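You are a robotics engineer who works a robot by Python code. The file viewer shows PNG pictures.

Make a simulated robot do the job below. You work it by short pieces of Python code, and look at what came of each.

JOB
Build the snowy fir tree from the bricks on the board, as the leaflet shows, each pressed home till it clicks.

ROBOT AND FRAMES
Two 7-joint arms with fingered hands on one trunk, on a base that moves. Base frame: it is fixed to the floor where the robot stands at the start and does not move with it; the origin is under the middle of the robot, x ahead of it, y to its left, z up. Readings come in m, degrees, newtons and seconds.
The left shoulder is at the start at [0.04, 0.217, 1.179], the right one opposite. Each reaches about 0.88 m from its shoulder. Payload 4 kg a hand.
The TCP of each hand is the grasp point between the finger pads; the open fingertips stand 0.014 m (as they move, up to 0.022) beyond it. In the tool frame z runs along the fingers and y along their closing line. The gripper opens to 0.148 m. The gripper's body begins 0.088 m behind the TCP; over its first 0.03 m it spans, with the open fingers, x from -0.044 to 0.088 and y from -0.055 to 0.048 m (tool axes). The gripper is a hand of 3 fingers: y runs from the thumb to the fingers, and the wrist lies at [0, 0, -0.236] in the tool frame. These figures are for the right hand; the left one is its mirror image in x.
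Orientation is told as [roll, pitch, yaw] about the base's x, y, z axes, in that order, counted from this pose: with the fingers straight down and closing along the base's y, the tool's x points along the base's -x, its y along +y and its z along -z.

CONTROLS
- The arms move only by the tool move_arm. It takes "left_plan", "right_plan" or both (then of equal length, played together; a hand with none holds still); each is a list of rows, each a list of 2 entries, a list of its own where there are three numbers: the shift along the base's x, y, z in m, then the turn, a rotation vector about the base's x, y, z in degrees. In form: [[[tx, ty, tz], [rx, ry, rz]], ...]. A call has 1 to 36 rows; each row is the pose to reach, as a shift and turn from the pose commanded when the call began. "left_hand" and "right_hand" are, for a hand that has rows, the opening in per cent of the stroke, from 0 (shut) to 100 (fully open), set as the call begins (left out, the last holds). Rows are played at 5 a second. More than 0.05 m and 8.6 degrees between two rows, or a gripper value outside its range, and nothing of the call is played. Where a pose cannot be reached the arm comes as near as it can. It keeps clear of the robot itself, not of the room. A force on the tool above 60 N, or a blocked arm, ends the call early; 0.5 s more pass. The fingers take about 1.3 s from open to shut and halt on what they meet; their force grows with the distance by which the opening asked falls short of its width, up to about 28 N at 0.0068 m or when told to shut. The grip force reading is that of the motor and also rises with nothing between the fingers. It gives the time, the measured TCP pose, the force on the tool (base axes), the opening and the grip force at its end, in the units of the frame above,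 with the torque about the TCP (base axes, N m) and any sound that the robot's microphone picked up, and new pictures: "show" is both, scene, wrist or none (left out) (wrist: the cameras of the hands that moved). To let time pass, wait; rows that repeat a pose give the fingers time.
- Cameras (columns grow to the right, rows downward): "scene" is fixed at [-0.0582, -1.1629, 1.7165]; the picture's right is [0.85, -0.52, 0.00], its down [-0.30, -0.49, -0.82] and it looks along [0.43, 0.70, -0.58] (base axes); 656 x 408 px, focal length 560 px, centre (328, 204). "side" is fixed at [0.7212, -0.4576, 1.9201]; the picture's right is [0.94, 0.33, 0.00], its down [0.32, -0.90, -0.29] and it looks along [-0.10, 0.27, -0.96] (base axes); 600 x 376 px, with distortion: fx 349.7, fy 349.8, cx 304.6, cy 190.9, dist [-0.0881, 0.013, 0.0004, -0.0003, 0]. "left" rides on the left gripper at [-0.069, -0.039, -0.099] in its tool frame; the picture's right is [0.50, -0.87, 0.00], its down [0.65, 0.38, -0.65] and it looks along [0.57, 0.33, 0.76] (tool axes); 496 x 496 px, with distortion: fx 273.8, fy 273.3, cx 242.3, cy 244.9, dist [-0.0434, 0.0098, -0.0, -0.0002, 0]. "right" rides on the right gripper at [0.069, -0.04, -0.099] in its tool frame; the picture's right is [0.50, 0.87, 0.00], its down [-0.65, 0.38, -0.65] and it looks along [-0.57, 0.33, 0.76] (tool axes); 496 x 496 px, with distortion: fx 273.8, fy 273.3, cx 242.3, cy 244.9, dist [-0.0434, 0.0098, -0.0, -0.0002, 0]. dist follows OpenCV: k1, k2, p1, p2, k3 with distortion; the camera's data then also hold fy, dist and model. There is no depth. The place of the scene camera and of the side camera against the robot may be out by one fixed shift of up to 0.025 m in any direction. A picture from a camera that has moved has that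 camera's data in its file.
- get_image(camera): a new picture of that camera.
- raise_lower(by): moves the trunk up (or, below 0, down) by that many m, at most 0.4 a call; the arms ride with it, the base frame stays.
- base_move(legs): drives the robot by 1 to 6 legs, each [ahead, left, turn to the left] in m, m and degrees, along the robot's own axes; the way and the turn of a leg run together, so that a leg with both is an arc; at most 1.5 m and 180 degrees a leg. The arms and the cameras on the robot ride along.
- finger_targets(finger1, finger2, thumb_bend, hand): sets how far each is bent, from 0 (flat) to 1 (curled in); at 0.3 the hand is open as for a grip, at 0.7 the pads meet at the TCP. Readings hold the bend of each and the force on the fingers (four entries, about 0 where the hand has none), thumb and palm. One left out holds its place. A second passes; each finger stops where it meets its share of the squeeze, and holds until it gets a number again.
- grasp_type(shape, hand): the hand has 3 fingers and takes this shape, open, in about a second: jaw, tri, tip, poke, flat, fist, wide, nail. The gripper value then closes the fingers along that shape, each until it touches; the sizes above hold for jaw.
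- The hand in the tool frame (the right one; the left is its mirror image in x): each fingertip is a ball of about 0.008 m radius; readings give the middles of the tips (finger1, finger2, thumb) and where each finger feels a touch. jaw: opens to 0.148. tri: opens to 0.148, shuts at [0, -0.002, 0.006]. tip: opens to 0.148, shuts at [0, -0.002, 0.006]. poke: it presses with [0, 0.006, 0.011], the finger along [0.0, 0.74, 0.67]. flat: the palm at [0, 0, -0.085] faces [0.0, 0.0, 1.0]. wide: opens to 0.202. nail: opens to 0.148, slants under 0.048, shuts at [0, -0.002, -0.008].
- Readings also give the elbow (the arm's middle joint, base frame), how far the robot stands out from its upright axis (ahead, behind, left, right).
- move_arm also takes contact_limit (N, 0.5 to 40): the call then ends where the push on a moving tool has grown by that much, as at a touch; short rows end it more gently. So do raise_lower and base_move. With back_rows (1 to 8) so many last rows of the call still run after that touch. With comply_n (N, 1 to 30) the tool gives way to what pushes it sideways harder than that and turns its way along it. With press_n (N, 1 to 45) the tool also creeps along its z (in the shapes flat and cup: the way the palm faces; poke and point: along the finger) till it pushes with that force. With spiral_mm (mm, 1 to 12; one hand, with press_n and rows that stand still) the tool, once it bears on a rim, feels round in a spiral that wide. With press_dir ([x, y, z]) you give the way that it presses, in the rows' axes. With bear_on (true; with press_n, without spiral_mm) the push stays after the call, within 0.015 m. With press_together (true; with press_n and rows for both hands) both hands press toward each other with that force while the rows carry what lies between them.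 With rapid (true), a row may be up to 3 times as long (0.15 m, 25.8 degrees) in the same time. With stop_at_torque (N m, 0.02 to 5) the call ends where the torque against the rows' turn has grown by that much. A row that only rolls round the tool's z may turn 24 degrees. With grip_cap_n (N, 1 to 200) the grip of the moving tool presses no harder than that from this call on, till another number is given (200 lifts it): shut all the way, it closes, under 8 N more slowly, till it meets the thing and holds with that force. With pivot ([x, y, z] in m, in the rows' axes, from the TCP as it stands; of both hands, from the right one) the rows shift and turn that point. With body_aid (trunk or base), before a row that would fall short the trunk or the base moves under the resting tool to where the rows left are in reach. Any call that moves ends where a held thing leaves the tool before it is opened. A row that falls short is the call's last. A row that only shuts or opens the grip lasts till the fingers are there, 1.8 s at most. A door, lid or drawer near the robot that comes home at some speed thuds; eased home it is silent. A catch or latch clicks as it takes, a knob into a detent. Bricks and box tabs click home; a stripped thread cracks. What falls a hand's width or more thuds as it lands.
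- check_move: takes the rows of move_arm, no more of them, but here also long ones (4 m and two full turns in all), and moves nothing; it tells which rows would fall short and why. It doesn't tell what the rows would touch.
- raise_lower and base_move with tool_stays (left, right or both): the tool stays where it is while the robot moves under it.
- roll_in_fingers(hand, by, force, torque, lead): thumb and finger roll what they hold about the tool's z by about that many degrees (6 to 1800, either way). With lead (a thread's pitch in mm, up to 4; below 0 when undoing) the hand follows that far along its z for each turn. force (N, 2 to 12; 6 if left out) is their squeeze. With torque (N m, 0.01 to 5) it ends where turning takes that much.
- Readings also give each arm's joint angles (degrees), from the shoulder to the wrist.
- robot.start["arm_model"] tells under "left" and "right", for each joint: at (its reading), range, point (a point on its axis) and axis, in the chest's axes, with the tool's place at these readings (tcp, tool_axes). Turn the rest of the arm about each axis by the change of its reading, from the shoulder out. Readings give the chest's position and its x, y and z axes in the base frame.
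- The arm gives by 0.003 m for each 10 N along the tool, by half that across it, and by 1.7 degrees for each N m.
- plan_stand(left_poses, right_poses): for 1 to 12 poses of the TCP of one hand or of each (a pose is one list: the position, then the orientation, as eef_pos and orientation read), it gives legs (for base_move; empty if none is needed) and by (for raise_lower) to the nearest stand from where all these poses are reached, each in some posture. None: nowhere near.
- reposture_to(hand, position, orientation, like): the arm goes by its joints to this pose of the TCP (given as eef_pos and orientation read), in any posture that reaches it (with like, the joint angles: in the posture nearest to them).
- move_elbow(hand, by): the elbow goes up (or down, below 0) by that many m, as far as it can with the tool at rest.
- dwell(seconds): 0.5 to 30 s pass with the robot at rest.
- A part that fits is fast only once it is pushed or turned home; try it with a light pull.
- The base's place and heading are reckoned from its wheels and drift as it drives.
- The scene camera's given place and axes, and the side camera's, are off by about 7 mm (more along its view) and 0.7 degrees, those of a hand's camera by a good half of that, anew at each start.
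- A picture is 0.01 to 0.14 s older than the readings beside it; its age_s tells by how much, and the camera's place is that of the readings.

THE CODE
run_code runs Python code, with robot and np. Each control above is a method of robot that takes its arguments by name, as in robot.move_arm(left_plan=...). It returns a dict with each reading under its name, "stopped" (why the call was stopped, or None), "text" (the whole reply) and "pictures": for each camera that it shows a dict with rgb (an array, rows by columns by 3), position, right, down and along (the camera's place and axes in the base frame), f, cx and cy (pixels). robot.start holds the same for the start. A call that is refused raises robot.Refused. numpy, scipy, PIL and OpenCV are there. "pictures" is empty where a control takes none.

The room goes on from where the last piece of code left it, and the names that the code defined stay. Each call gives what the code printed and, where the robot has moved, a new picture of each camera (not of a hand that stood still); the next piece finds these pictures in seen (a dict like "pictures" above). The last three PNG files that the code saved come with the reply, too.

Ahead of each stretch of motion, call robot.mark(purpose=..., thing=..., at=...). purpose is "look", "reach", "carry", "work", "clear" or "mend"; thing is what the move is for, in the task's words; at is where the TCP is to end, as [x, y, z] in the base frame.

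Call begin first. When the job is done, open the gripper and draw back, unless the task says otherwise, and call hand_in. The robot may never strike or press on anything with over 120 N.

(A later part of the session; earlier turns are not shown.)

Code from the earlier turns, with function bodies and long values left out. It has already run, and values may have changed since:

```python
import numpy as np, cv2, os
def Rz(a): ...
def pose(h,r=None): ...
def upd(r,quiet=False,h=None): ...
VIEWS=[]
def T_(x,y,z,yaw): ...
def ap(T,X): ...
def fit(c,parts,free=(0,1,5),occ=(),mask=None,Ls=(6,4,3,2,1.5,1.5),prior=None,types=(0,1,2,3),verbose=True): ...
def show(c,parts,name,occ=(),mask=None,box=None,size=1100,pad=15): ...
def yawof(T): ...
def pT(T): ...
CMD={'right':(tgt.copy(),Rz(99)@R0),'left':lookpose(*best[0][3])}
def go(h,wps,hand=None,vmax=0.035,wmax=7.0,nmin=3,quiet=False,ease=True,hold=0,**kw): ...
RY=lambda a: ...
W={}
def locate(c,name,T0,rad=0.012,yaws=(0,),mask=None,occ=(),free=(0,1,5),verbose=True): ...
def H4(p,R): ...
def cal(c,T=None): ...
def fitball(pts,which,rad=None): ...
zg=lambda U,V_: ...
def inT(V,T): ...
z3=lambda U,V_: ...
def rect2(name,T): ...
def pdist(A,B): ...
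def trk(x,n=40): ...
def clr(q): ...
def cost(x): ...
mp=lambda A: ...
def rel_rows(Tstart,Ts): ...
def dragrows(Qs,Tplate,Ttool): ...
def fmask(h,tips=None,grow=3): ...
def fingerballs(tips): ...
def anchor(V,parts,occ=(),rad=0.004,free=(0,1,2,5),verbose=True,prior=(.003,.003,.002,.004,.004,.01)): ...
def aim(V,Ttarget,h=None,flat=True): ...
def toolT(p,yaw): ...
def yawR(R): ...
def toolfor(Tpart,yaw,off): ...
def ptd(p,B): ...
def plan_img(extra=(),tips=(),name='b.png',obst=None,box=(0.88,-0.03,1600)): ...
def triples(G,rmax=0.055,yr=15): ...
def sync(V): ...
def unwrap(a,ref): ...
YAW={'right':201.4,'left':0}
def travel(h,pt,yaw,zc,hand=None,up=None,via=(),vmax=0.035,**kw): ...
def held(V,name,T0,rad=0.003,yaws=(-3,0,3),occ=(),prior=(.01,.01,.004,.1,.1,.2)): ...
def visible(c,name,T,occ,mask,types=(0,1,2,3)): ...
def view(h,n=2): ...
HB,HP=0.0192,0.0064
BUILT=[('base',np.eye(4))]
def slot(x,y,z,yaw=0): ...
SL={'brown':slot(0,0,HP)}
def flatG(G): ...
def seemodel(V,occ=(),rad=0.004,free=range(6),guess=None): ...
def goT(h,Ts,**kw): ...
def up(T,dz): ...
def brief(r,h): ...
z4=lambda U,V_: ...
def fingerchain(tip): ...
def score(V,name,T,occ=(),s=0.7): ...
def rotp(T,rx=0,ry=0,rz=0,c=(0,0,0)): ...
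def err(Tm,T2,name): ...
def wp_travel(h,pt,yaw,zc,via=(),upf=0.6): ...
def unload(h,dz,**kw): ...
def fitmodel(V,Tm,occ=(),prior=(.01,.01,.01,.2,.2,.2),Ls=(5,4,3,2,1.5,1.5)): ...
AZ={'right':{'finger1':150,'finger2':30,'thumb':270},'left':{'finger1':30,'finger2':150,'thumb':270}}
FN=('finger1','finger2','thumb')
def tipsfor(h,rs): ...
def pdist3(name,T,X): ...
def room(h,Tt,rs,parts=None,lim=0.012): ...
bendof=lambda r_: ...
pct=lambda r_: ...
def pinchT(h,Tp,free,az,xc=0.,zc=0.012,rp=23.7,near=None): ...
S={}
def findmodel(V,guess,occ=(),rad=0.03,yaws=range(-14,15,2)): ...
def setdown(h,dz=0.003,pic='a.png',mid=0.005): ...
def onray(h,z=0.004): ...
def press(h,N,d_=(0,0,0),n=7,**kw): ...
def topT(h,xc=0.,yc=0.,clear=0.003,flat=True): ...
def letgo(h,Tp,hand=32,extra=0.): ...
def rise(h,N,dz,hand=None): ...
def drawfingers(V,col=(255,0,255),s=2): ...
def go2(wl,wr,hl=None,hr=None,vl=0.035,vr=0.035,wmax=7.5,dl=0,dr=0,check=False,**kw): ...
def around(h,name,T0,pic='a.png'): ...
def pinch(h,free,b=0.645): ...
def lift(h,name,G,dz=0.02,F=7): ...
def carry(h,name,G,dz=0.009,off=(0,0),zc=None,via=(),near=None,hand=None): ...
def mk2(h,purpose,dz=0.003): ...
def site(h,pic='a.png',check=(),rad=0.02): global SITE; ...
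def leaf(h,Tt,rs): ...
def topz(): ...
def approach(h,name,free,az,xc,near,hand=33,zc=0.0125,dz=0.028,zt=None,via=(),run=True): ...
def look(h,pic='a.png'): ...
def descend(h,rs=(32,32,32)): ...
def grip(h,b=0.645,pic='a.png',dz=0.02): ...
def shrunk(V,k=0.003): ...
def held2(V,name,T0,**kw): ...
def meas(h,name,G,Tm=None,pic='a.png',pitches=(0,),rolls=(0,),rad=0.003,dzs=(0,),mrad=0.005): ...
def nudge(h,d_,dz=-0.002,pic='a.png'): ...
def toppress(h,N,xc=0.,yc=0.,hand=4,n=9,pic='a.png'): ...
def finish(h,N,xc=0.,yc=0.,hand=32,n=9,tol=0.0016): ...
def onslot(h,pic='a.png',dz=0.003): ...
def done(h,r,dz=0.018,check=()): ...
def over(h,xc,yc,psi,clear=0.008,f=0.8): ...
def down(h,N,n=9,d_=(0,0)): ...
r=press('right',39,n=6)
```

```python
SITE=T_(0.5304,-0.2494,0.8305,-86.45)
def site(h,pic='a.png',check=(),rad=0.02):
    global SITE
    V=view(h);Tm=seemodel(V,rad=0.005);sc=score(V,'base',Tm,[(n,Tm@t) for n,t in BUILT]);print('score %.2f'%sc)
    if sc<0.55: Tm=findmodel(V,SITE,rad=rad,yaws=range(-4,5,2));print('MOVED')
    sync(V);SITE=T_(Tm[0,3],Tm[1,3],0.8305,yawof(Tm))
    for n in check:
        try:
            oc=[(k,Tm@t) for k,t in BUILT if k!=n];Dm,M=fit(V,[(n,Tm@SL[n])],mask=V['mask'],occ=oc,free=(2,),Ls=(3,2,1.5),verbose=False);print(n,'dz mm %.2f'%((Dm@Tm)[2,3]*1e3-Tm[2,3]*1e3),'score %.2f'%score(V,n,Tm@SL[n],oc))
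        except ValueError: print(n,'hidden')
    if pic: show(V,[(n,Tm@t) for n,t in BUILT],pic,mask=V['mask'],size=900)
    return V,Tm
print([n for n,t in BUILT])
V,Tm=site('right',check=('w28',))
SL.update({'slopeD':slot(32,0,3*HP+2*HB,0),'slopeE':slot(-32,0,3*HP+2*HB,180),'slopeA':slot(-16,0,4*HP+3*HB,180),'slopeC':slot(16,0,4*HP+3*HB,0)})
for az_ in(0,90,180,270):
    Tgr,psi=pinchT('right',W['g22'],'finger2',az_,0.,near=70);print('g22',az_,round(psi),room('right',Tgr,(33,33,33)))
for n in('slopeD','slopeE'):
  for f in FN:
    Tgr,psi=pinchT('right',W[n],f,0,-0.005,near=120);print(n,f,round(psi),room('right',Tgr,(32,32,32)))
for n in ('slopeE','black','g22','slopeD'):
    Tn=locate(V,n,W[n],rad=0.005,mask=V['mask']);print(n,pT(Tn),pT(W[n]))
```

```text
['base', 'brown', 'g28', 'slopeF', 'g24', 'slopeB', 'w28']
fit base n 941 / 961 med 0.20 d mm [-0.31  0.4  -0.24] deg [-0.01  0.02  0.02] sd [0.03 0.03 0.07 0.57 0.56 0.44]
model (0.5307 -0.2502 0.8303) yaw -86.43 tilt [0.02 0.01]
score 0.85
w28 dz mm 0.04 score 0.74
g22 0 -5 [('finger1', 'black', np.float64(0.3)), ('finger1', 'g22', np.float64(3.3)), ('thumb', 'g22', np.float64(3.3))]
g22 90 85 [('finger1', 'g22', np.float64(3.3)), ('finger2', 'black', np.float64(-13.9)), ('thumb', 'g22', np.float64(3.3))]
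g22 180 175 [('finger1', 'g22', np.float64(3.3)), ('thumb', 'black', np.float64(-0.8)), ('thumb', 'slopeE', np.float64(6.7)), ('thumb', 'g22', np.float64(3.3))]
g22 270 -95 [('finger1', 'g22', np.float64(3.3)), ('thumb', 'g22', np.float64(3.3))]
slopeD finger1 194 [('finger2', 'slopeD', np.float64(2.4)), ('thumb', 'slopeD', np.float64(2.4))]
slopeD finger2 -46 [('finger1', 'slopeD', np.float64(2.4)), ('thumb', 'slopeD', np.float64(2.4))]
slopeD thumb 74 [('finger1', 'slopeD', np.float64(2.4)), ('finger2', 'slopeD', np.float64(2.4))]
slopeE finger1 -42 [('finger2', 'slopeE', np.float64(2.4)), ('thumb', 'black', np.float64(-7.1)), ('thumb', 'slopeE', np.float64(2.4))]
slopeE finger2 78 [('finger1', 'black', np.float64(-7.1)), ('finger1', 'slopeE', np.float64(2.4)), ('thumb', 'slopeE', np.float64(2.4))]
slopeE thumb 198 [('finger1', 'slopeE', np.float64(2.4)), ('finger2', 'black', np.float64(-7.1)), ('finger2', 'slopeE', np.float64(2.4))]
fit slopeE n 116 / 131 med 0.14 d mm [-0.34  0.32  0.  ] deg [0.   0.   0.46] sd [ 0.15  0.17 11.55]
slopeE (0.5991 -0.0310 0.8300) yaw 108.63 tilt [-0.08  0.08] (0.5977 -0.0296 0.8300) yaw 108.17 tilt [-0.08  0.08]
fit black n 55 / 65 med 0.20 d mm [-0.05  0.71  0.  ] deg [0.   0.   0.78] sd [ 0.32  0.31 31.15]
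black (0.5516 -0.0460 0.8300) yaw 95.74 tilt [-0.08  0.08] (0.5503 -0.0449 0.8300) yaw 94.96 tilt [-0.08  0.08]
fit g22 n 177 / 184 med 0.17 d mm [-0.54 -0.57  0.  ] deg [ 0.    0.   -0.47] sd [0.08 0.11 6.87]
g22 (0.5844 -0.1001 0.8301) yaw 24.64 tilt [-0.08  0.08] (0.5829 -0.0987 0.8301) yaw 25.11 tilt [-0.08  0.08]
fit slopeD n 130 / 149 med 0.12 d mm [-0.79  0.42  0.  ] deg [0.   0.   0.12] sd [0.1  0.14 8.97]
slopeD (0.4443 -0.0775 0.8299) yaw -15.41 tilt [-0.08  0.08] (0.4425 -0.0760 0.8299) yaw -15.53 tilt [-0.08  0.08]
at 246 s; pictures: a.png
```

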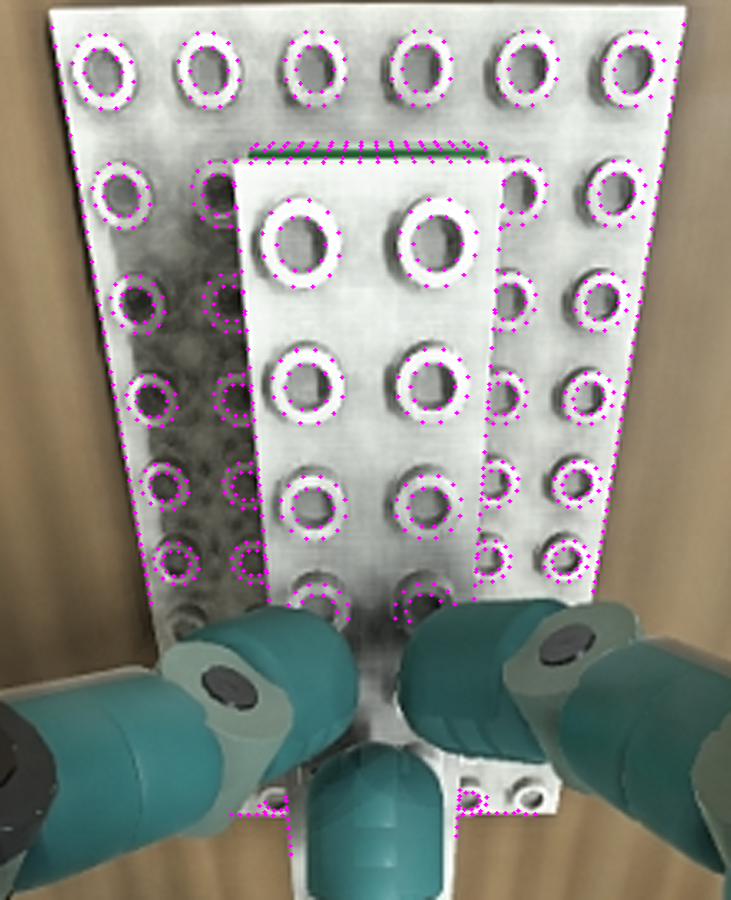

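```python
for zc_ in(0.0125,0.0145):
  for xc_ in(0.001,0.003,0.005):
    for r_ in(29.5,32):
      Tgr,psi=pinchT('right',W['slopeE'],'thumb',180,xc_,zc=zc_,near=60);print(zc_,xc_,r_,round(psi),[(a[-1],b,float(c)) for a,b,c in room('right',Tgr,(r_,r_,r_))])
print()
for dy in(-25,-15,15,25):
  for az_,xc_ in((0,-0.004),(180,0.003)):
    Tq=W['slopeE']@T_(0,0,0,dy);Tgr,psi=pinchT('right',Tq,'thumb',az_,xc_,zc=0.0135,near=60);print(dy,az_,[(a[-1],b,float(c)) for a,b,c in room('right',Tgr,(32,32,32))])
```

```text
0.0125 0.001 29.5 18 [('1', 'black', -5.2), ('1', 'slopeE', 0.2), ('2', 'slopeE', 0.3), ('b', 'g22', 10.5)]
0.0125 0.001 32 18 [('1', 'black', -5.9), ('1', 'slopeE', 2.4), ('2', 'slopeE', 2.4), ('b', 'g22', 10.3)]
0.0125 0.003 29.5 18 [('1', 'black', -5.2), ('1', 'slopeE', 0.2), ('2', 'slopeE', 0.3), ('b', 'g22', 10.3)]
0.0125 0.003 32 18 [('1', 'black', -6.3), ('1', 'slopeE', 2.4), ('2', 'slopeE', 2.4), ('b', 'g22', 10.1)]
0.0125 0.005 29.5 18 [('1', 'black', -5.9), ('1', 'slopeE', 0.2), ('2', 'slopeE', 0.3), ('b', 'g22', 10.1)]
0.0125 0.005 32 18 [('1', 'black', -6.6), ('1', 'slopeE', 2.4), ('2', 'slopeE', 2.4), ('b', 'g22', 9.8)]
0.0145 0.001 29.5 18 [('1', 'black', -4.0), ('1', 'slopeE', 0.2), ('2', 'slopeE', 0.3), ('b', 'g22', 10.9)]
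0.0145 0.001 32 18 [('1', 'black', -5.2), ('1', 'slopeE', 2.4), ('2', 'slopeE', 2.4), ('b', 'g22', 10.6)]
0.0145 0.003 29.5 18 [('1', 'black', -4.7), ('1', 'slopeE', 0.2), ('2', 'slopeE', 0.3), ('b', 'g22', 10.6)]
0.0145 0.003 32 18 [('1', 'black', -5.5), ('1', 'slopeE', 2.4), ('2', 'slopeE', 2.4), ('b', 'g22', 10.4)]
0.0145 0.005 29.5 18 [('1', 'black', -5.1), ('1', 'slopeE', 0.2), ('2', 'slopeE', 0.3), ('b', 'g22', 10.4)]
0.0145 0.005 32 18 [('1', 'black', -6.2), ('1', 'slopeE', 2.4), ('2', 'slopeE', 2.4), ('b', 'g22', 10.1)]

-25 0 [('1', 'slopeE', -2.8), ('2', 'black', -5.8), ('2', 'slopeE', 3.2)]
-25 180 [('1', 'black', -0.4), ('1', 'slopeE', -0.7), ('2', 'slopeE', 0.3), ('b', 'g22', -10.2)]
-15 0 [('1', 'slopeE', -0.6), ('2', 'black', -7.6), ('2', 'slopeE', 3.6)]
-15 180 [('1', 'black', -3.8), ('1', 'slopeE', 1.2), ('2', 'slopeE', 1.8), ('b', 'g22', -3.0)]
15 0 [('1', 'slopeE', 3.6), ('2', 'black', -1.3), ('2', 'slopeE', -0.7)]
15 180 [('1', 'black', -7.8), ('1', 'slopeE', 1.8), ('2', 'slopeE', 1.2)]
25 0 [('1', 'slopeE', 3.3), ('2', 'black', 3.7), ('2', 'slopeE', -2.8), ('2', 'g22', 7.5)]
25 180 [('1', 'black', -5.7), ('1', 'slopeE', 0.3), ('2', 'slopeE', -0.7)]
at 246 s; pictures: none, as the robot has not moved
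```

```python
res_=[]
pe=[(n,W[n]) for n in('slopeE','black')]
for dy in(0,5,10,15):
  for xc_ in(-0.004,-0.006,-0.008):
    for r_ in(29,30,31,32,33):
      for lat in(-0.002,-0.001,0,0.001,0.002,0.003):
        Tq=W['slopeE']@T_(0,lat,0,dy);Tgr,psi=pinchT('right',Tq,'thumb',0,xc_,zc=0.0135,near=200);o=room('right',Tgr,(r_,r_,r_),pe,lim=0.03)
        res_.append((min(c if b=='black' else c+0.5 for a,b,c in o),dy,xc_,r_,lat,[(a[-1],b,float(c)) for a,b,c in o if c<5]))
for dy in(0,5,10,15):
  for xc_ in(-0.004,-0.006,-0.008): print(max([q for q in res_ if q[1]==dy and q[2]==xc_],key=lambda q:q[0]))
```

```text
(np.float64(-3.3), 0, -0.004, 29, -0.002, [('1', 'slopeE', 1.8), ('2', 'slopeE', -2.2), ('2', 'black', -3.3)])
(np.float64(-2.9), 0, -0.006, 29, -0.002, [('1', 'slopeE', 1.8), ('2', 'slopeE', -2.2), ('2', 'black', -2.9)])
(np.float64(-2.5), 0, -0.008, 29, -0.002, [('1', 'slopeE', 1.8), ('2', 'slopeE', -2.2), ('2', 'black', -2.5)])
(np.float64(-2.4), 5, -0.004, 29, -0.002, [('1', 'slopeE', 2.3), ('2', 'slopeE', -2.9), ('2', 'black', -1.8)])
(np.float64(-1.8), 5, -0.006, 30, -0.002, [('1', 'slopeE', 3.4), ('2', 'slopeE', -2.2), ('2', 'black', -1.8)])
(np.float64(-1.7), 5, -0.008, 31, -0.002, [('1', 'slopeE', 4.5), ('2', 'slopeE', -1.6), ('2', 'black', -1.7)])
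(np.float64(-1.5), 10, -0.004, 30, -0.001, [('1', 'slopeE', 2.5), ('2', 'slopeE', -2.0), ('2', 'black', -1.5)])
(np.float64(-1.3), 10, -0.006, 31, -0.001, [('1', 'slopeE', 3.8), ('2', 'slopeE', -1.6), ('2', 'black', -1.3)])
(np.float64(-0.7), 10, -0.008, 33, -0.002, [('2', 'slopeE', -1.2), ('2', 'black', -0.5)])
(np.float64(-0.8), 15, -0.004, 33, -0.001, [('2', 'slopeE', -0.9), ('2', 'black', -0.8)])
(np.float64(-0.6000000000000001), 15, -0.006, 32, 0, [('1', 'slopeE', 4.1), ('2', 'slopeE', -1.1), ('2', 'black', -0.4)])
(np.float64(0.3), 15, -0.008, 33, 0, [('2', 'slopeE', -0.2), ('2', 'black', 0.6)])
at 246 s; pictures: none, as the robot has not moved
```

```python
def pinchT(h,Tp,free,az,xc=0.,zc=0.012,rp=23.7,near=None,skew=0):
    a=yawof(Tp)+az+skew;psi=unwrap(a-AZ[h][free],YAW[h] if near is None else near);u=np.array([np.cos(np.radians(a)),np.sin(np.radians(a)),0])
    return H4(Tp[:3,3]+u*(xc+rp/2*1e-3)+[0,0,zc+0.006],RY(psi)),psi
robot.mark(purpose='reach',thing='green slope',at=[0.596,-0.025,0.85])
p0,Ra=CMD['right'];r=go('right',[(p0+[0.002,0.008,0.014],Ra)],quiet=True,vmax=0.02)
r=robot.grasp_type(shape='jaw',hand='right');upd(r,True)
Tgr,psi=pinchT('right',W['slopeE'],'finger2',0,-0.007,zc=0.0135,near=80,skew=17)
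wps=wp_travel('right',up(Tgr,0.032)[:3,3],psi,CMD['right'][0][2])
r=go('right',wps,hand=34,quiet=True,vmax=0.025);YAW['right']=psi;brief(r,'right')
S['rightg']=dict(name='slopeE',free='finger2',az=0,xc=-0.007,zc=0.0135,psi=psi)
T=look('right',pic=None);V=cal(VIEWS[-1]);Tk=locate(V,'black',W['black'],rad=0.004,mask=V['mask'],yaws=(-2,0,2));print(pT(Tk))
show(V,[('slopeE',T),('black',Tk)],'a.png',mask=V['mask'],pad=60,size=900);
```

```text
time: 251.3 | pos [0.5933, -0.0258, 0.8825] F [-0.4, -0.1, 0.1] None grip 0.0 [0.0, 0.0, 0.1, 0.0, 0.0, 0.1] 
  tips [[0.0289, 0.0154, 0.006], [-0.0287, 0.0175, 0.006], [0.0004, -0.0322, 0.0058]] 
fit slopeE n 136 / 165 med 0.39 d mm [-0.07 -0.11  0.  ] deg [0.   0.   0.17] sd [0.06 0.06 4.93]
fit slopeE n 137 / 165 med 0.18 d mm [-0.28  0.77 -1.7 ] deg [ 0.    0.   -0.37] sd [0.1  0.12 0.31 3.98]
(0.5978 -0.0301 0.8283) yaw 107.97 tilt [-0.08  0.08] (0.0048 -0.0022 0.0525) yaw 167.08 tilt [ 0.11 -0.13] score 0.61
Traceback (most recent call last):
  File "code148", line 12, in <module>
    T=look('right',pic=None);V=cal(VIEWS[-1]);Tk=locate(V,'black',W['black'],rad=0.004,mask=V['mask'],yaws=(-2,0,2));print(pT(Tk))
                                                 ~~~~~~^^^^^^^^^^^^^^^^^^^^^^^^^^^^^^^^^^^^^^^^^^^^^^^^^^^^^^^^^^^^^
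  File "code21", line 26, in locate
    Dm,s=coarse(c,[(name,T0)],rad,yaws,mask,occ);T=Dm@T0
         ~~~~~~^^^^^^^^^^^^^^^^^^^^^^^^^^^^^^^^^
  File "code21", line 24, in coarse
    res.sort(key=lambda x:-x[0]);return res[0][1],res[0][0]
                                        ~~~^^^
IndexError: list index out of range
at 251 s; pictures: scene, right, side
```

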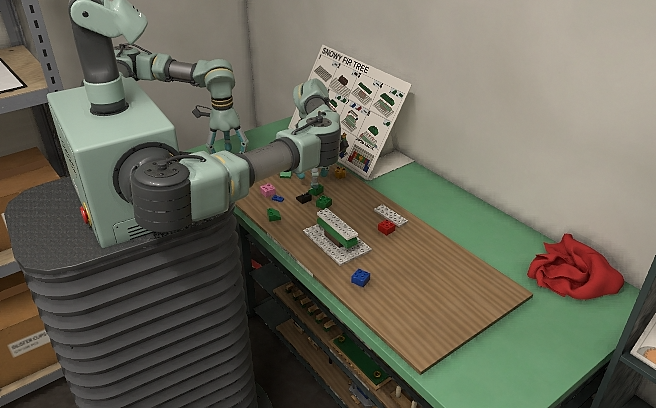

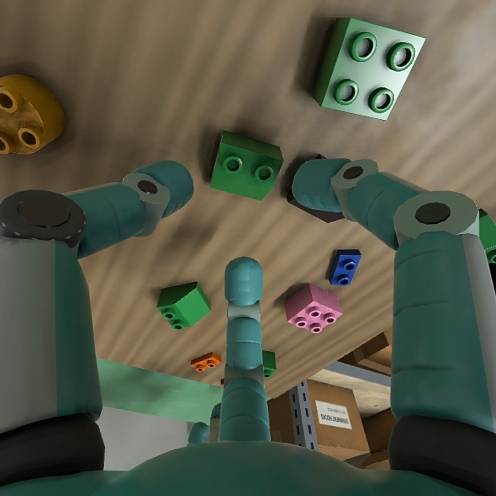

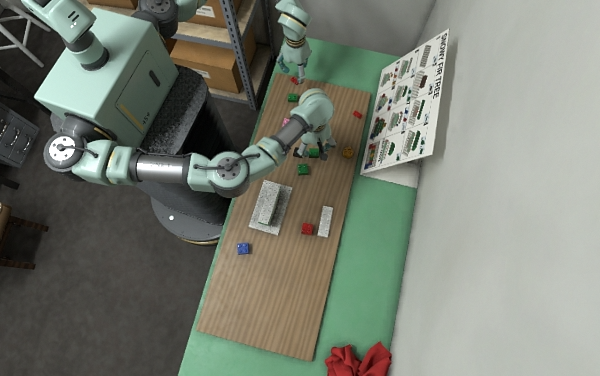

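```python
g=S['rightg'];Tk=T@np.linalg.inv(W['slopeE'])@W['black']
Tgr,psi=pinchT('right',T,'finger2',0,-0.007,zc=0.0135,near=95,skew=17);print(room('right',Tgr,(32.7,33.5,32.2),[('slopeE',T),('black',Tk)]))
r=goT('right',[up(Tgr,0.024),Tgr],vmax=0.007,quiet=True,contact_limit=4);brief(r,'right')
V,T=around('right','slopeE',T);g['T']=T;g['G']=inT(V,T)
```

```text
[('finger1', 'slopeE', np.float64(-0.9)), ('finger1', 'black', np.float64(1.2)), ('thumb', 'slopeE', np.float64(4.7))]
time: 253.2 | pos [0.5929, -0.0254, 0.8496] F [0.9, 0.5, -0.7] None grip 0.1 [0.0, 0.1, 0.0, 0.1, 0.0, 0.0] 
  tips [[0.0289, 0.0154, 0.006], [-0.0287, 0.0175, 0.006], [0.0004, -0.0322, 0.0058]] 
fit slopeE n 137 / 155 med 0.24 d mm [ 0.14 -1.23  2.06] deg [ 0.    0.   -1.98] sd [0.09 0.13 0.25 4.  ]
(0.5977 -0.0308 0.8304) yaw 107.99 tilt [-0.08  0.08] (0.0049 -0.0031 0.0189) yaw 167.07 tilt [-0.22  0.32] 0.61
[[-19.3, 23.3, 12.9], [37.3, 12.5, 13.1], [-2.2, -29.5, 13.0]]
at 253 s; pictures: scene, right, side, a.png
```

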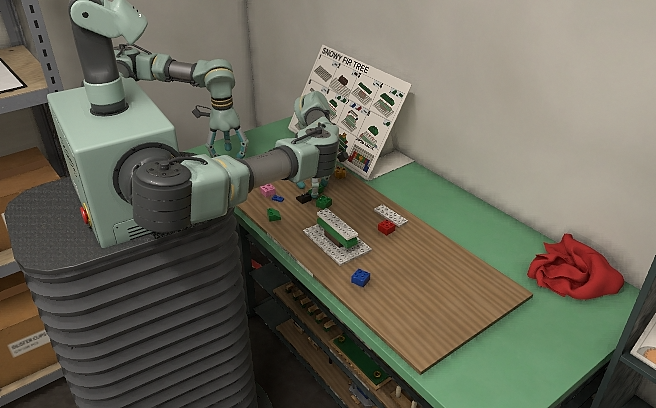

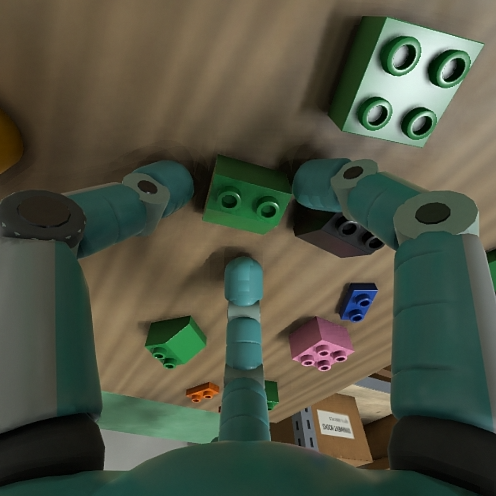

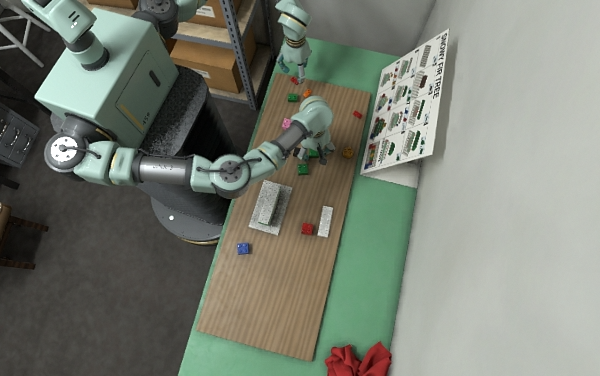

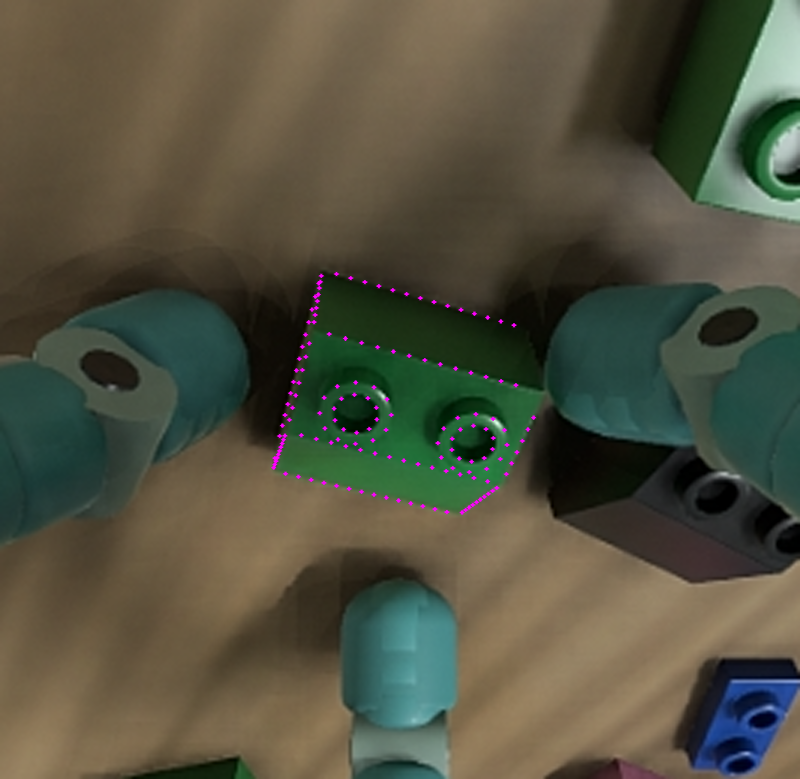

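```python
f1w=ap(V['Tt'],np.array([V['r']['right_fingertips'][0]]))[0]
Tk=T@np.linalg.inv(W['slopeE'])@W['black']
Mv=H4(f1w+T[:3,0]*0.0045-Rz(-7)@f1w,Rz(-7));Tn=Mv@V['Tt']
print(room('right',V['Tt'],(32.7,33.5,32.2),[('slopeE',T),('black',Tk)]),room('right',Tn,(32.7,33.5,32.2),[('slopeE',T),('black',Tk)]))
r=goT('right',[Tn],quiet=True,vmax=0.004,wmax=4);brief(r,'right');YAW['right']=psi-7
V,T=around('right','slopeE',T,pic=None);g['T']=T;g['G']=inT(V,T)
G=grip('right')
```

```text
[('finger1', 'slopeE', np.float64(-0.8)), ('finger1', 'black', np.float64(0.4)), ('thumb', 'slopeE', np.float64(4.3))] [('finger1', 'slopeE', np.float64(-1.3)), ('finger1', 'black', np.float64(-1.5)), ('thumb', 'slopeE', np.float64(6.0))]
time: 254.4 | pos [0.5961, -0.0226, 0.8484] F [0.1, -0.1, 0.5] None grip 0.1 [0.0, 0.0, 0.0, 0.1, 0.1, 0.0] 
  tips [[0.0289, 0.0154, 0.006], [-0.0287, 0.0175, 0.006], [0.0004, -0.0322, 0.0058]] 
fit slopeE n 129 / 143 med 0.23 d mm [ 0.33 -0.18  0.82] deg [0.   0.   0.03] sd [0.08 0.14 0.23 3.7 ]
(0.5986 -0.0298 0.8312) yaw 108.02 tilt [-0.08  0.08] (0.0072 -0.0017 0.0180) yaw 159.83 tilt [-0.36  0.29] 0.63
[[-14.5, 23.5, 12.0], [40.3, 5.6, 12.3], [-4.2, -31.0, 12.1]]
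time: 255.7 | pos [0.5968, -0.0217, 0.8508] F [2.0, 0.4, 5.2] [1.16, 0.23, 2.42] grip 14.2 [15.1, 0.1, 0.0, 0.0, 14.2, 0.0] 
  tips [[0.023, 0.0203, 0.0092], [-0.0287, 0.0175, 0.006], [0.0006, -0.0149, 0.0049]] [[0.0209, 0.015, 0.0106], None, [0.0008, -0.011, 0.0043]]
[0.57, 0.56, 0.64]
[np.float64(0.57), np.float64(0.3)]
slopeE (0.5946 -0.0274 0.8360) yaw 114.34 tilt [-8.76 -3.69] | in tool (0.0049 0.0037 0.0166) yaw 153.52 tilt [3.89 8.75]
tips on part [[-8.8, 21.4, 11.1], [36.2, -4.4, 10.3], [-4.5, -20.2, 8.4]]
time: 257.1 | pos [0.5972, -0.022, 0.8694] F [-0.3, -0.4, -0.4] None grip 12.0 [11.6, 0.0, 0.0, 0.0, 11.6, 0.0] 
  tips [[0.0233, 0.0201, 0.0103], [-0.0287, 0.0175, 0.006], [0.0, -0.0139, 0.0035]] [[0.0219, 0.0161, 0.0088], None, [0.0018, -0.0086, 0.0037]]
[np.float64(0.63), np.float64(0.63), np.float64(0.3)]
slopeE (0.5921 -0.0271 0.8538) yaw 117.31 tilt [-11.46  -6.25] | in tool (0.0045 0.0052 0.0177) yaw 150.53 tilt [ 6.45 11.42]
tips on part [[-9.0, 19.9, 12.3], [35.0, -8.1, 10.1], [-5.4, -21.6, 9.5]]
at 257 s; pictures: scene, right, side, a.png
```

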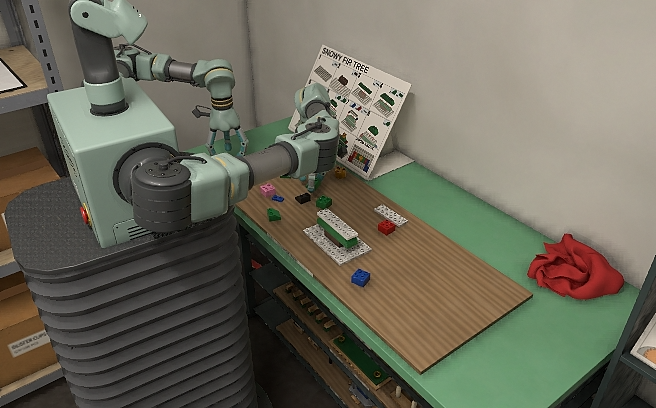

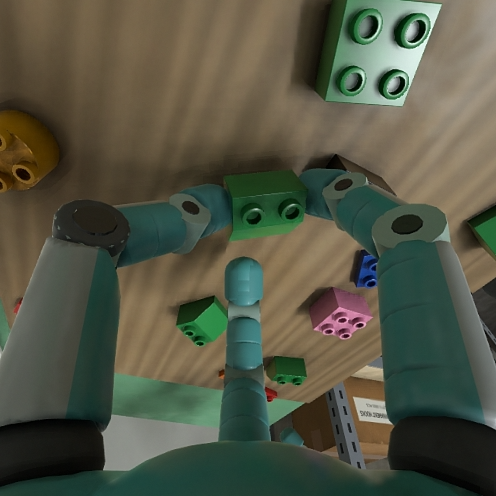

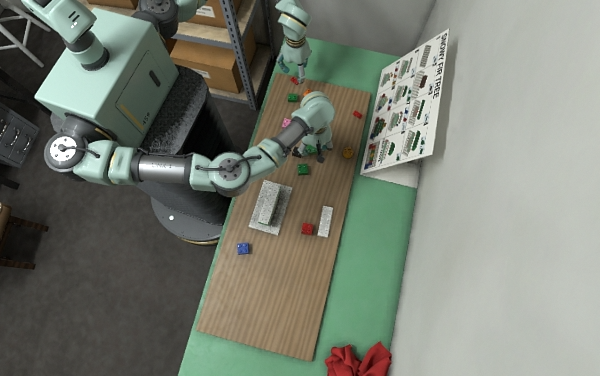

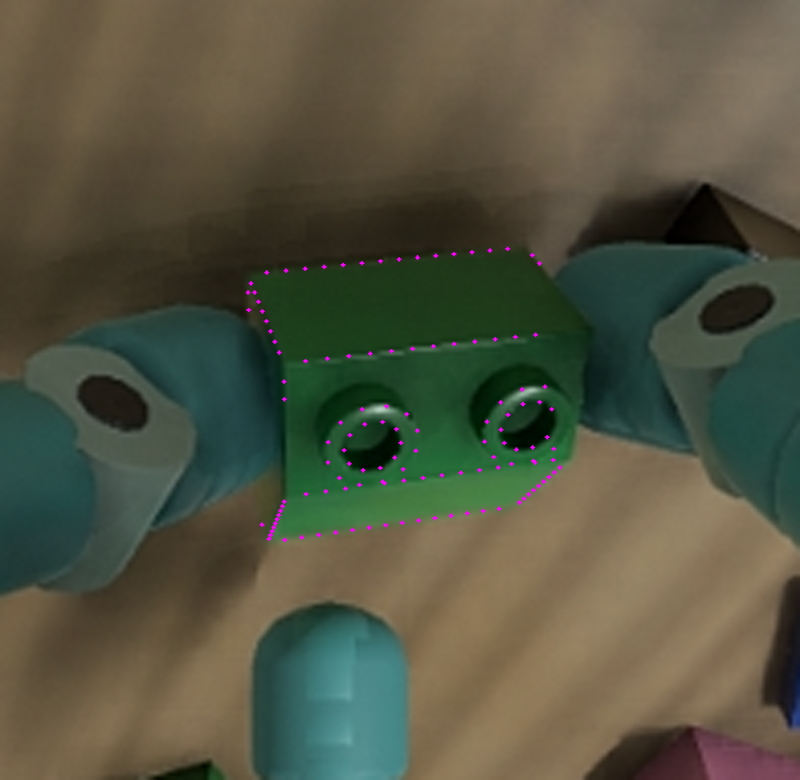

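```python
r=carry('right','slopeE',G,dz=0.010)
s=meas('right','slopeE',G,mrad=0.006,rolls=(-5,0,5),rad=0.004)
```

```text
11 rows, yaw 88 -> 65 zc 0.922 every row is in reach
time: 259.7 | pos [0.5385, -0.2149, 0.9124] F [0.0, 0.4, 0.0] None grip 11.6 [11.4, 0.0, 0.0, 0.0, 11.5, 0.0] 
  tips [[0.0233, 0.0201, 0.0103], [-0.0287, 0.0175, 0.006], [0.0, -0.0139, 0.0035]] [[0.022, 0.0154, 0.0092], None, [0.0015, -0.0091, 0.004]]
fit base n 917 / 975 med 0.24 d mm [-0.21  0.03  1.3 ] deg [-0.03  0.09 -0.08] sd [0.03 0.04 0.07 0.72 0.55 0.51]
model (0.5289 -0.2484 0.8318) yaw -86.52 tilt [0.09 0.03]
[np.float64(0.64), np.float64(0.64), np.float64(0.41)]
slopeE (0.5277 -0.2165 0.8978) yaw 94.47 tilt [-0.27  0.44] | in tool (0.0045 0.0053 0.0179) yaw 150.05 tilt [ 6.2  11.68]
tips on part [[-9.0, 19.8, 12.4], [34.7, -8.7, 10.5], [-5.8, -21.7, 9.6]]
off slot (-0.0001 -0.0007 0.0084) yaw 0.98 tilt [0.44 0.33]
at 260 s; pictures: scene, right, side, a.png
```

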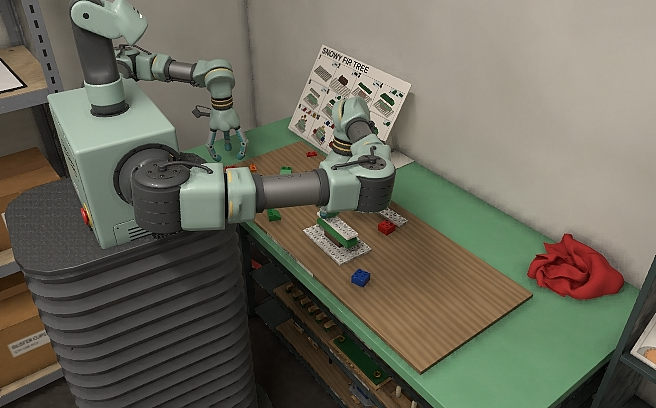

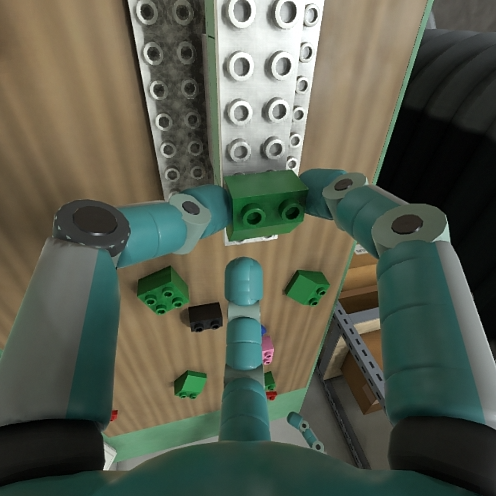

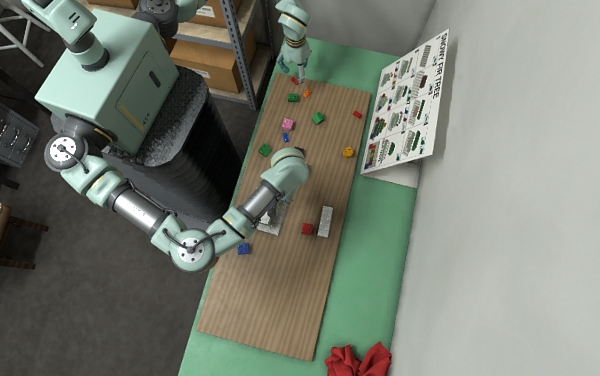

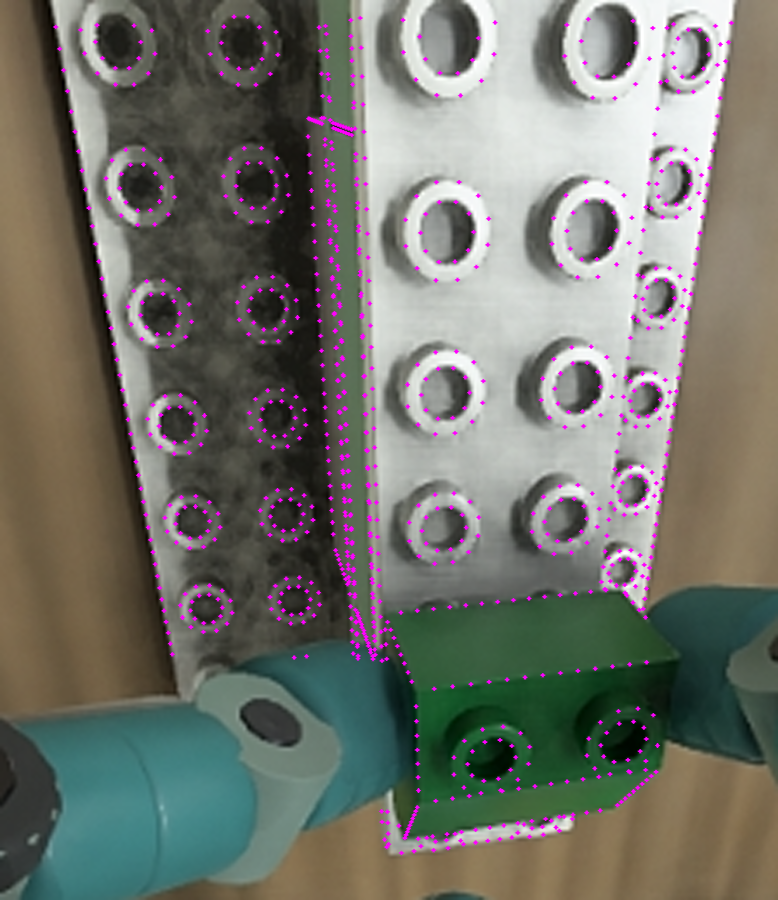

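```python
mk2('right','carry');s=setdown('right',dz=0.0022,pic=None)
if np.hypot(*s['E'][:2,3])<0.0013:
    r=finish('right',18,-0.0025,hand=43);done('right',r)
```

```text
time: 261.0 | pos [0.5388, -0.2183, 0.9074] F [0.4, -1.1, 2.1] None grip 11.5 [11.7, 0.0, 0.1, 0.0, 11.3, 0.0] 
  tips [[0.0258, 0.0205, 0.0105], [-0.0287, 0.0175, 0.006], [-0.0003, -0.0121, 0.0035]] [[0.022, 0.0157, 0.009], None, [0.0032, -0.0091, 0.0046]]
fit base n 939 / 993 med 0.23 d mm [-0.56  0.13 -1.22] deg [-0.07 -0.06  0.13] sd [0.02 0.03 0.06 0.69 0.52 0.48]
model (0.5295 -0.2496 0.8306) yaw -86.38 tilt [0.03 0.1 ]
[np.float64(0.66)]
slopeE (0.5269 -0.2184 0.8916) yaw 93.72 tilt [-0.36  0.14] | in tool (0.0046 0.0056 0.0176) yaw 149.63 tilt [ 6.34 12.08]
tips on part [[-10.8, 21.2, 12.4], [34.7, -9.3, 10.1], [-4.8, -20.6, 9.5]]
off slot (-0.0008 0.0007 0.0035) yaw 0.10 tilt [0.06 0.38]
time: 263.7 | pos [0.5274, -0.2196, 0.9357] F [0.9, 0.7, 0.2] None grip 0.0 [0.0, 0.0, 0.0, 0.1, 0.1, 0.0] 
  tips [[0.0342, 0.0196, 0.0064], [-0.035, 0.0202, 0.007], [-0.0002, -0.0389, 0.007]] 
fit base n 943 / 983 med 0.19 d mm [ 0.2  -0.74  1.41] deg [-0.13 -0.04 -0.36] sd [0.02 0.03 0.07 0.62 0.54 0.4 ]
model (0.5296 -0.2514 0.8320) yaw -86.74 tilt [-0.01  0.23]
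[np.float64(0.7)]
slopeE (0.5279 -0.2191 0.8924) yaw 93.00 tilt [ 1.44 -1.97] | in tool (-0.0002 0.0008 0.0444) yaw 150.81 tilt [ 1.14 -1.84]
tips on part [[-19.6, 33.9, 38.1], [41.1, 0.6, 36.1], [-18.1, -34.0, 38.7]]
off slot (0.0001 -0.0001 0.0030) yaw -0.26 tilt [-2.28 -1.32]
time: 264.9 | pos [0.5268, -0.2209, 0.9353] F [-0.8, -0.1, 0.0] None grip 0.0 [0.1, 0.0, 0.1, 0.1, 0.0, 0.0] 
  tips [[0.0099, 0.0063, 0.0059], [-0.0097, 0.0056, 0.0056], [0.0005, -0.011, 0.0061]] 
time: 267.4 | heard: click | pos [0.5279, -0.2217, 0.9274] F [-1.4, 0.4, 19.1] [-0.52, -1.09, 15.7] grip 0.0 [7.6, 0.0, 0.1, 0.0, 10.7, 0.0] 
  tips [[0.0081, 0.0048, 0.0045], [-0.0087, 0.006, 0.0062], [0.0001, -0.0097, 0.0056]] [[0.0077, 0.0048, 0.0133], None, [0.0007, -0.0107, 0.0153]]
time: 268.6 | pos [0.5264, -0.2219, 0.9464] F [0.4, 0.8, -0.1] None grip 0.0 [0.0, 0.0, 0.0, 0.0, 0.0, 0.0] 
  tips [[0.011, 0.0062, 0.0062], [-0.0087, 0.006, 0.0062], [-0.0004, -0.0118, 0.005]] 
fit base n 950 / 981 med 0.19 d mm [-0.24 -0.95  1.58] deg [-0.09  0.1   0.7 ] sd [0.02 0.03 0.08 0.62 0.54 0.46]
model (0.5296 -0.2500 0.8321) yaw -86.73 tilt [0.1  0.09]
score 0.82
slopeE dz mm -0.06 score 0.64
at 269 s; pictures: scene, right, side, a.png
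```

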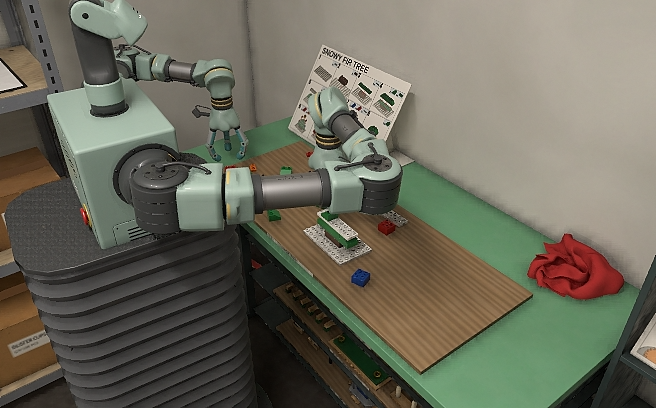

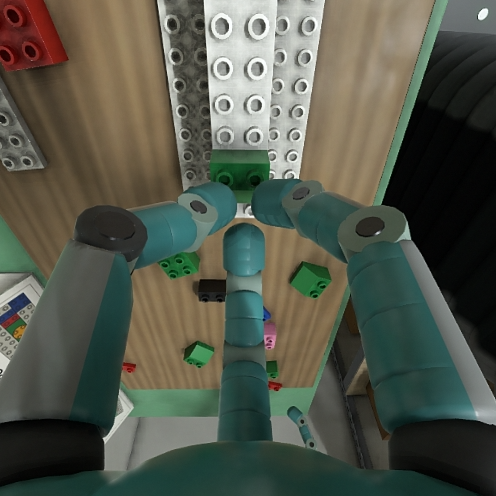

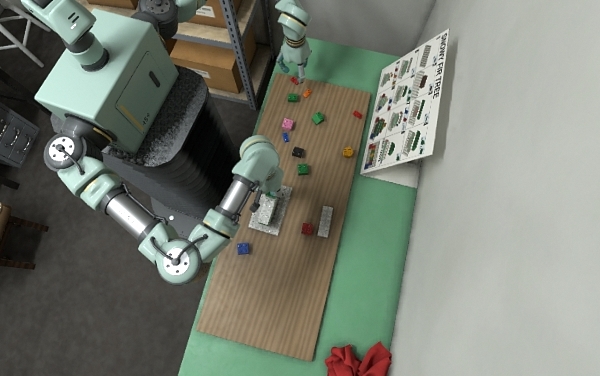

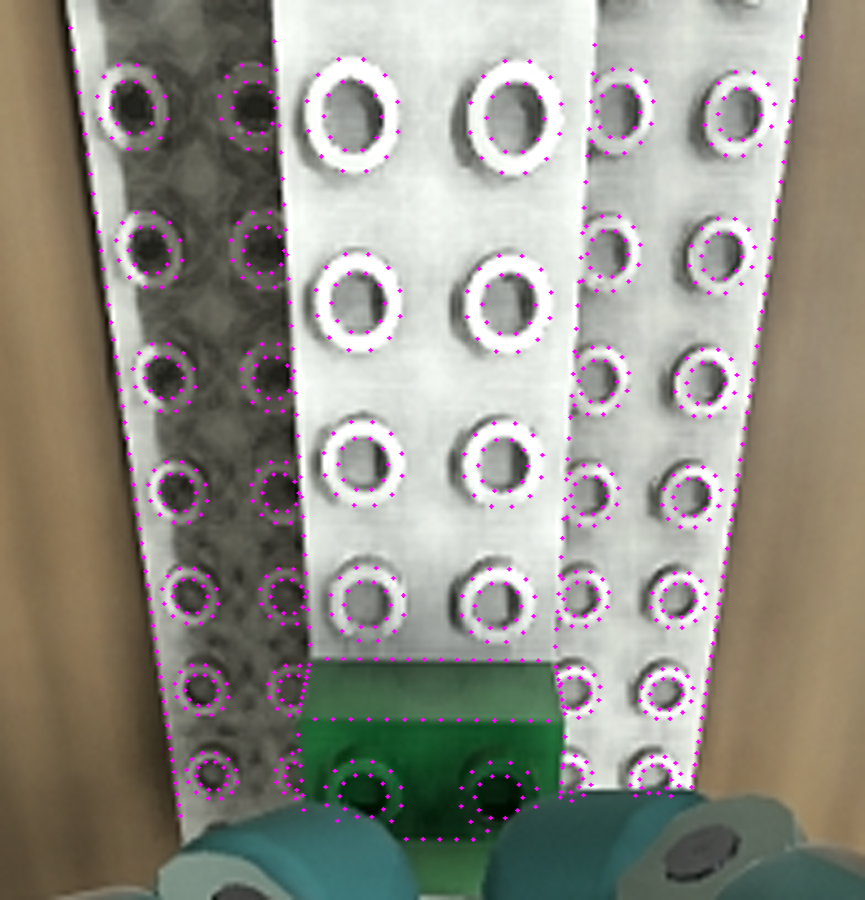

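```python
YAW['right']=unwrap(yawR(CMD['right'][1]),YAW['right'])
W['g22']=W['g22']@T_(0,0,0,270)
T=approach('right','g22','thumb',0,-0.001,25,hand=34,zc=0.0135)
if S['rightg']['sc']>0.5:
    r=descend('right');G=grip('right')
```

```text
10 rows, yaw 64 -> 25 every row is in reach
time: 271.0 | pos [0.5883, -0.1098, 0.8756] F [-0.2, 0.3, 0.3] None grip 0.0 [0.0, 0.0, 0.1, 0.0, 0.1, 0.0] 
  tips [[0.028, 0.0159, 0.0065], [-0.0279, 0.0159, 0.0059], [-0.0002, -0.0338, 0.0055]] 
fit g22 n 159 / 168 med 0.16 d mm [0.16 0.12 0.  ] deg [ 0.    0.   -0.52] sd [0.05 0.04 3.37]
fit g22 n 159 / 168 med 0.14 d mm [ 0.06 -0.06  0.57] deg [0.   0.   0.01] sd [0.1  0.16 0.29 3.28]
(0.5843 -0.0975 0.8307) yaw -65.41 tilt [-0.08  0.08] (0.0006 0.0117 0.0452) yaw -89.40 tilt [-0.37  0.09] score 0.76
time: 272.5 | pos [0.5868, -0.107, 0.8499] F [-0.2, 0.8, -0.6] None grip 0.0 [0.0, 0.1, 0.0, 0.0, 0.0, 0.1] 
  tips [[0.028, 0.0159, 0.0065], [-0.0279, 0.0159, 0.0059], [-0.0002, -0.0338, 0.0055]] 
fit g22 n 174 / 181 med 0.13 d mm [-0.32 -0.87  1.19] deg [0.   0.   0.09] sd [0.08 0.13 0.19 2.8 ]
(0.5831 -0.0986 0.8319) yaw -65.32 tilt [-0.08  0.08] (-0.0012 0.0094 0.0197) yaw -89.99 tilt [0.43 0.08] 0.75
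[[-6.5, -29.1, 13.5], [-6.5, 26.8, 13.7], [43.2, -0.9, 14.2]]
time: 273.6 | pos [0.5875, -0.108, 0.8517] F [0.6, 0.9, 2.5] [-0.06, 0.53, 1.3] grip 10.3 [9.9, 10.9, 0.0, 0.0, 0.1, 0.0] 
  tips [[0.0232, 0.0084, 0.0086], [-0.0189, 0.0093, 0.007], [-0.0002, -0.0338, 0.0055]] [[0.0187, 0.0076, 0.008], [-0.0138, 0.0091, 0.0073], None]
[0.6, 0.63, 0.57]
[np.float64(0.73), np.float64(0.73)]
g22 (0.5844 -0.1038 0.8318) yaw -65.91 tilt [-1.19 -0.32] | in tool (-0.0001 0.0041 0.0204) yaw -89.43 tilt [1.62 0.37]
tips on part [[-4.0, -23.0, 12.5], [-5.3, 19.1, 12.9], [37.9, 0.9, 14.7]]
time: 274.8 | pos [0.5869, -0.108, 0.8721] F [-0.6, 0.1, -0.4] None grip 10.3 [10.1, 10.1, 0.0, 0.1, 0.0, 0.0] 
  tips [[0.026, 0.0057, 0.0089], [-0.0157, 0.0147, 0.0077], [-0.0002, -0.0338, 0.0055]] [[0.0204, 0.0061, 0.0085], [-0.0109, 0.0122, 0.0082], None]
[np.float64(0.75), np.float64(0.75), np.float64(0.75)]
g22 (0.5828 -0.1027 0.8510) yaw -52.93 tilt [-2.74 -2.4 ] | in tool (0.0018 0.0062 0.0207) yaw -102.38 tilt [ 3.82 -1.  ]
tips on part [[-4.8, -22.8, 13.4], [-4.6, 19.8, 11.6], [39.4, -5.5, 15.7]]
at 275 s; pictures: scene, right, side, a.png
```

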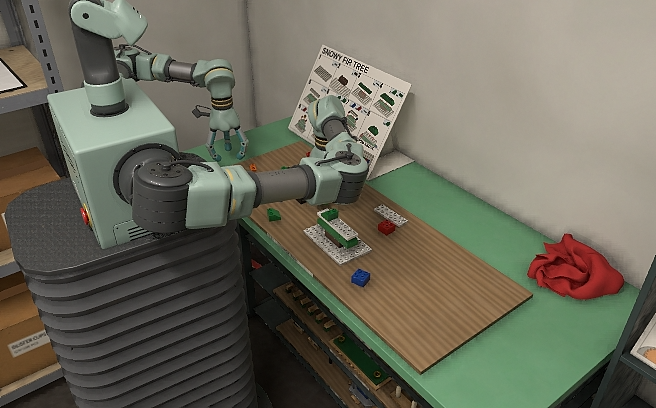

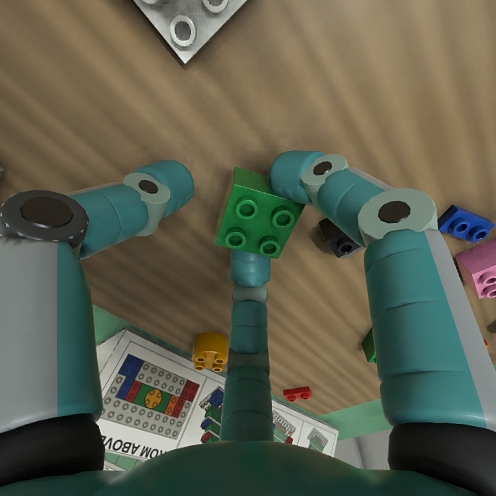

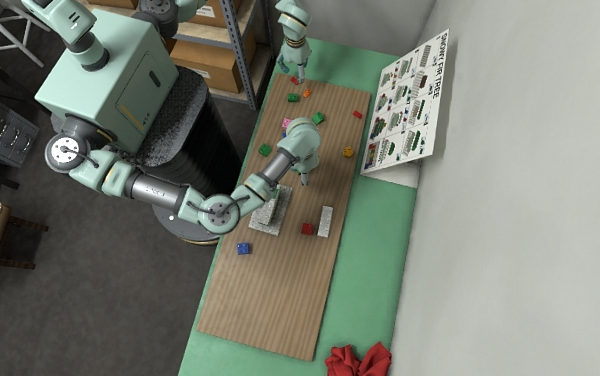

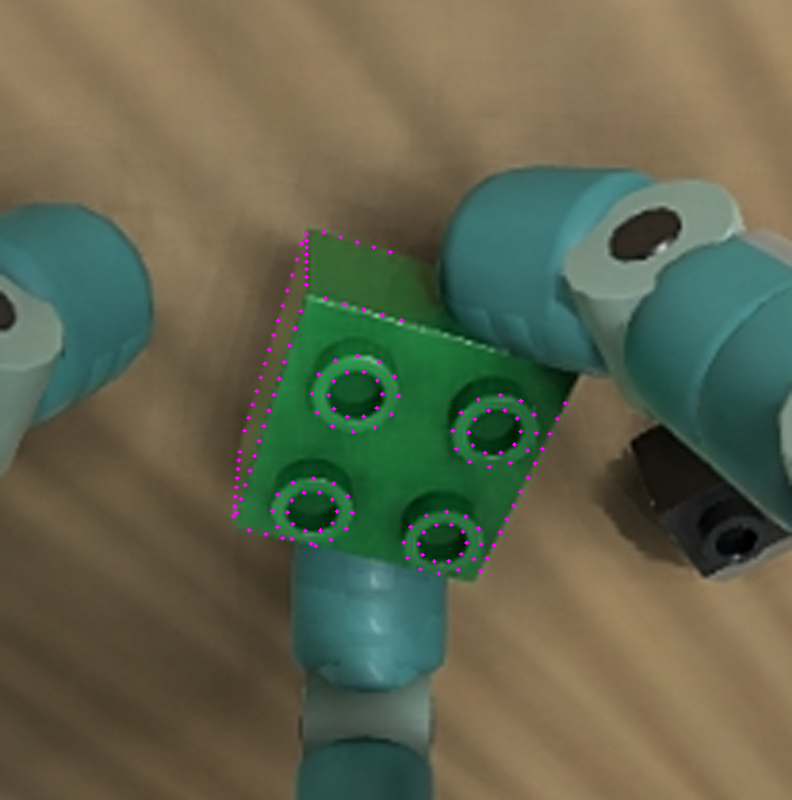

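```python
r=robot.dwell(seconds=0.5);upd(r,True);brief(r,'right')
V=view('right');T,G=held2(V,'g22',V['Tt']@G,yaws=(-6,-3,0,3,6),rad=0.004);sync(V)
```

```text
time: 275.3 | pos [0.587, -0.1078, 0.8722] F [-0.3, 0.4, -0.2] [0.0, -0.04, -0.02] grip 9.9 [10.0, 10.0, 0.0, 0.2, 0.0, 0.1] 
  tips [[0.026, 0.0057, 0.0089], [-0.0157, 0.0147, 0.0077], [-0.0002, -0.0338, 0.0055]] [[0.02, 0.0071, 0.0089], [-0.011, 0.0118, 0.0078], None]
[np.float64(0.74)]
g22 (0.5829 -0.1025 0.8510) yaw -52.92 tilt [-2.8  -2.42] | in tool (0.0018 0.0062 0.0207) yaw -102.39 tilt [ 3.88 -1.  ]
tips on part [[-4.8, -22.8, 13.4], [-4.6, 19.8, 11.7], [39.4, -5.5, 15.7]]
at 275 s; pictures: scene, side
```

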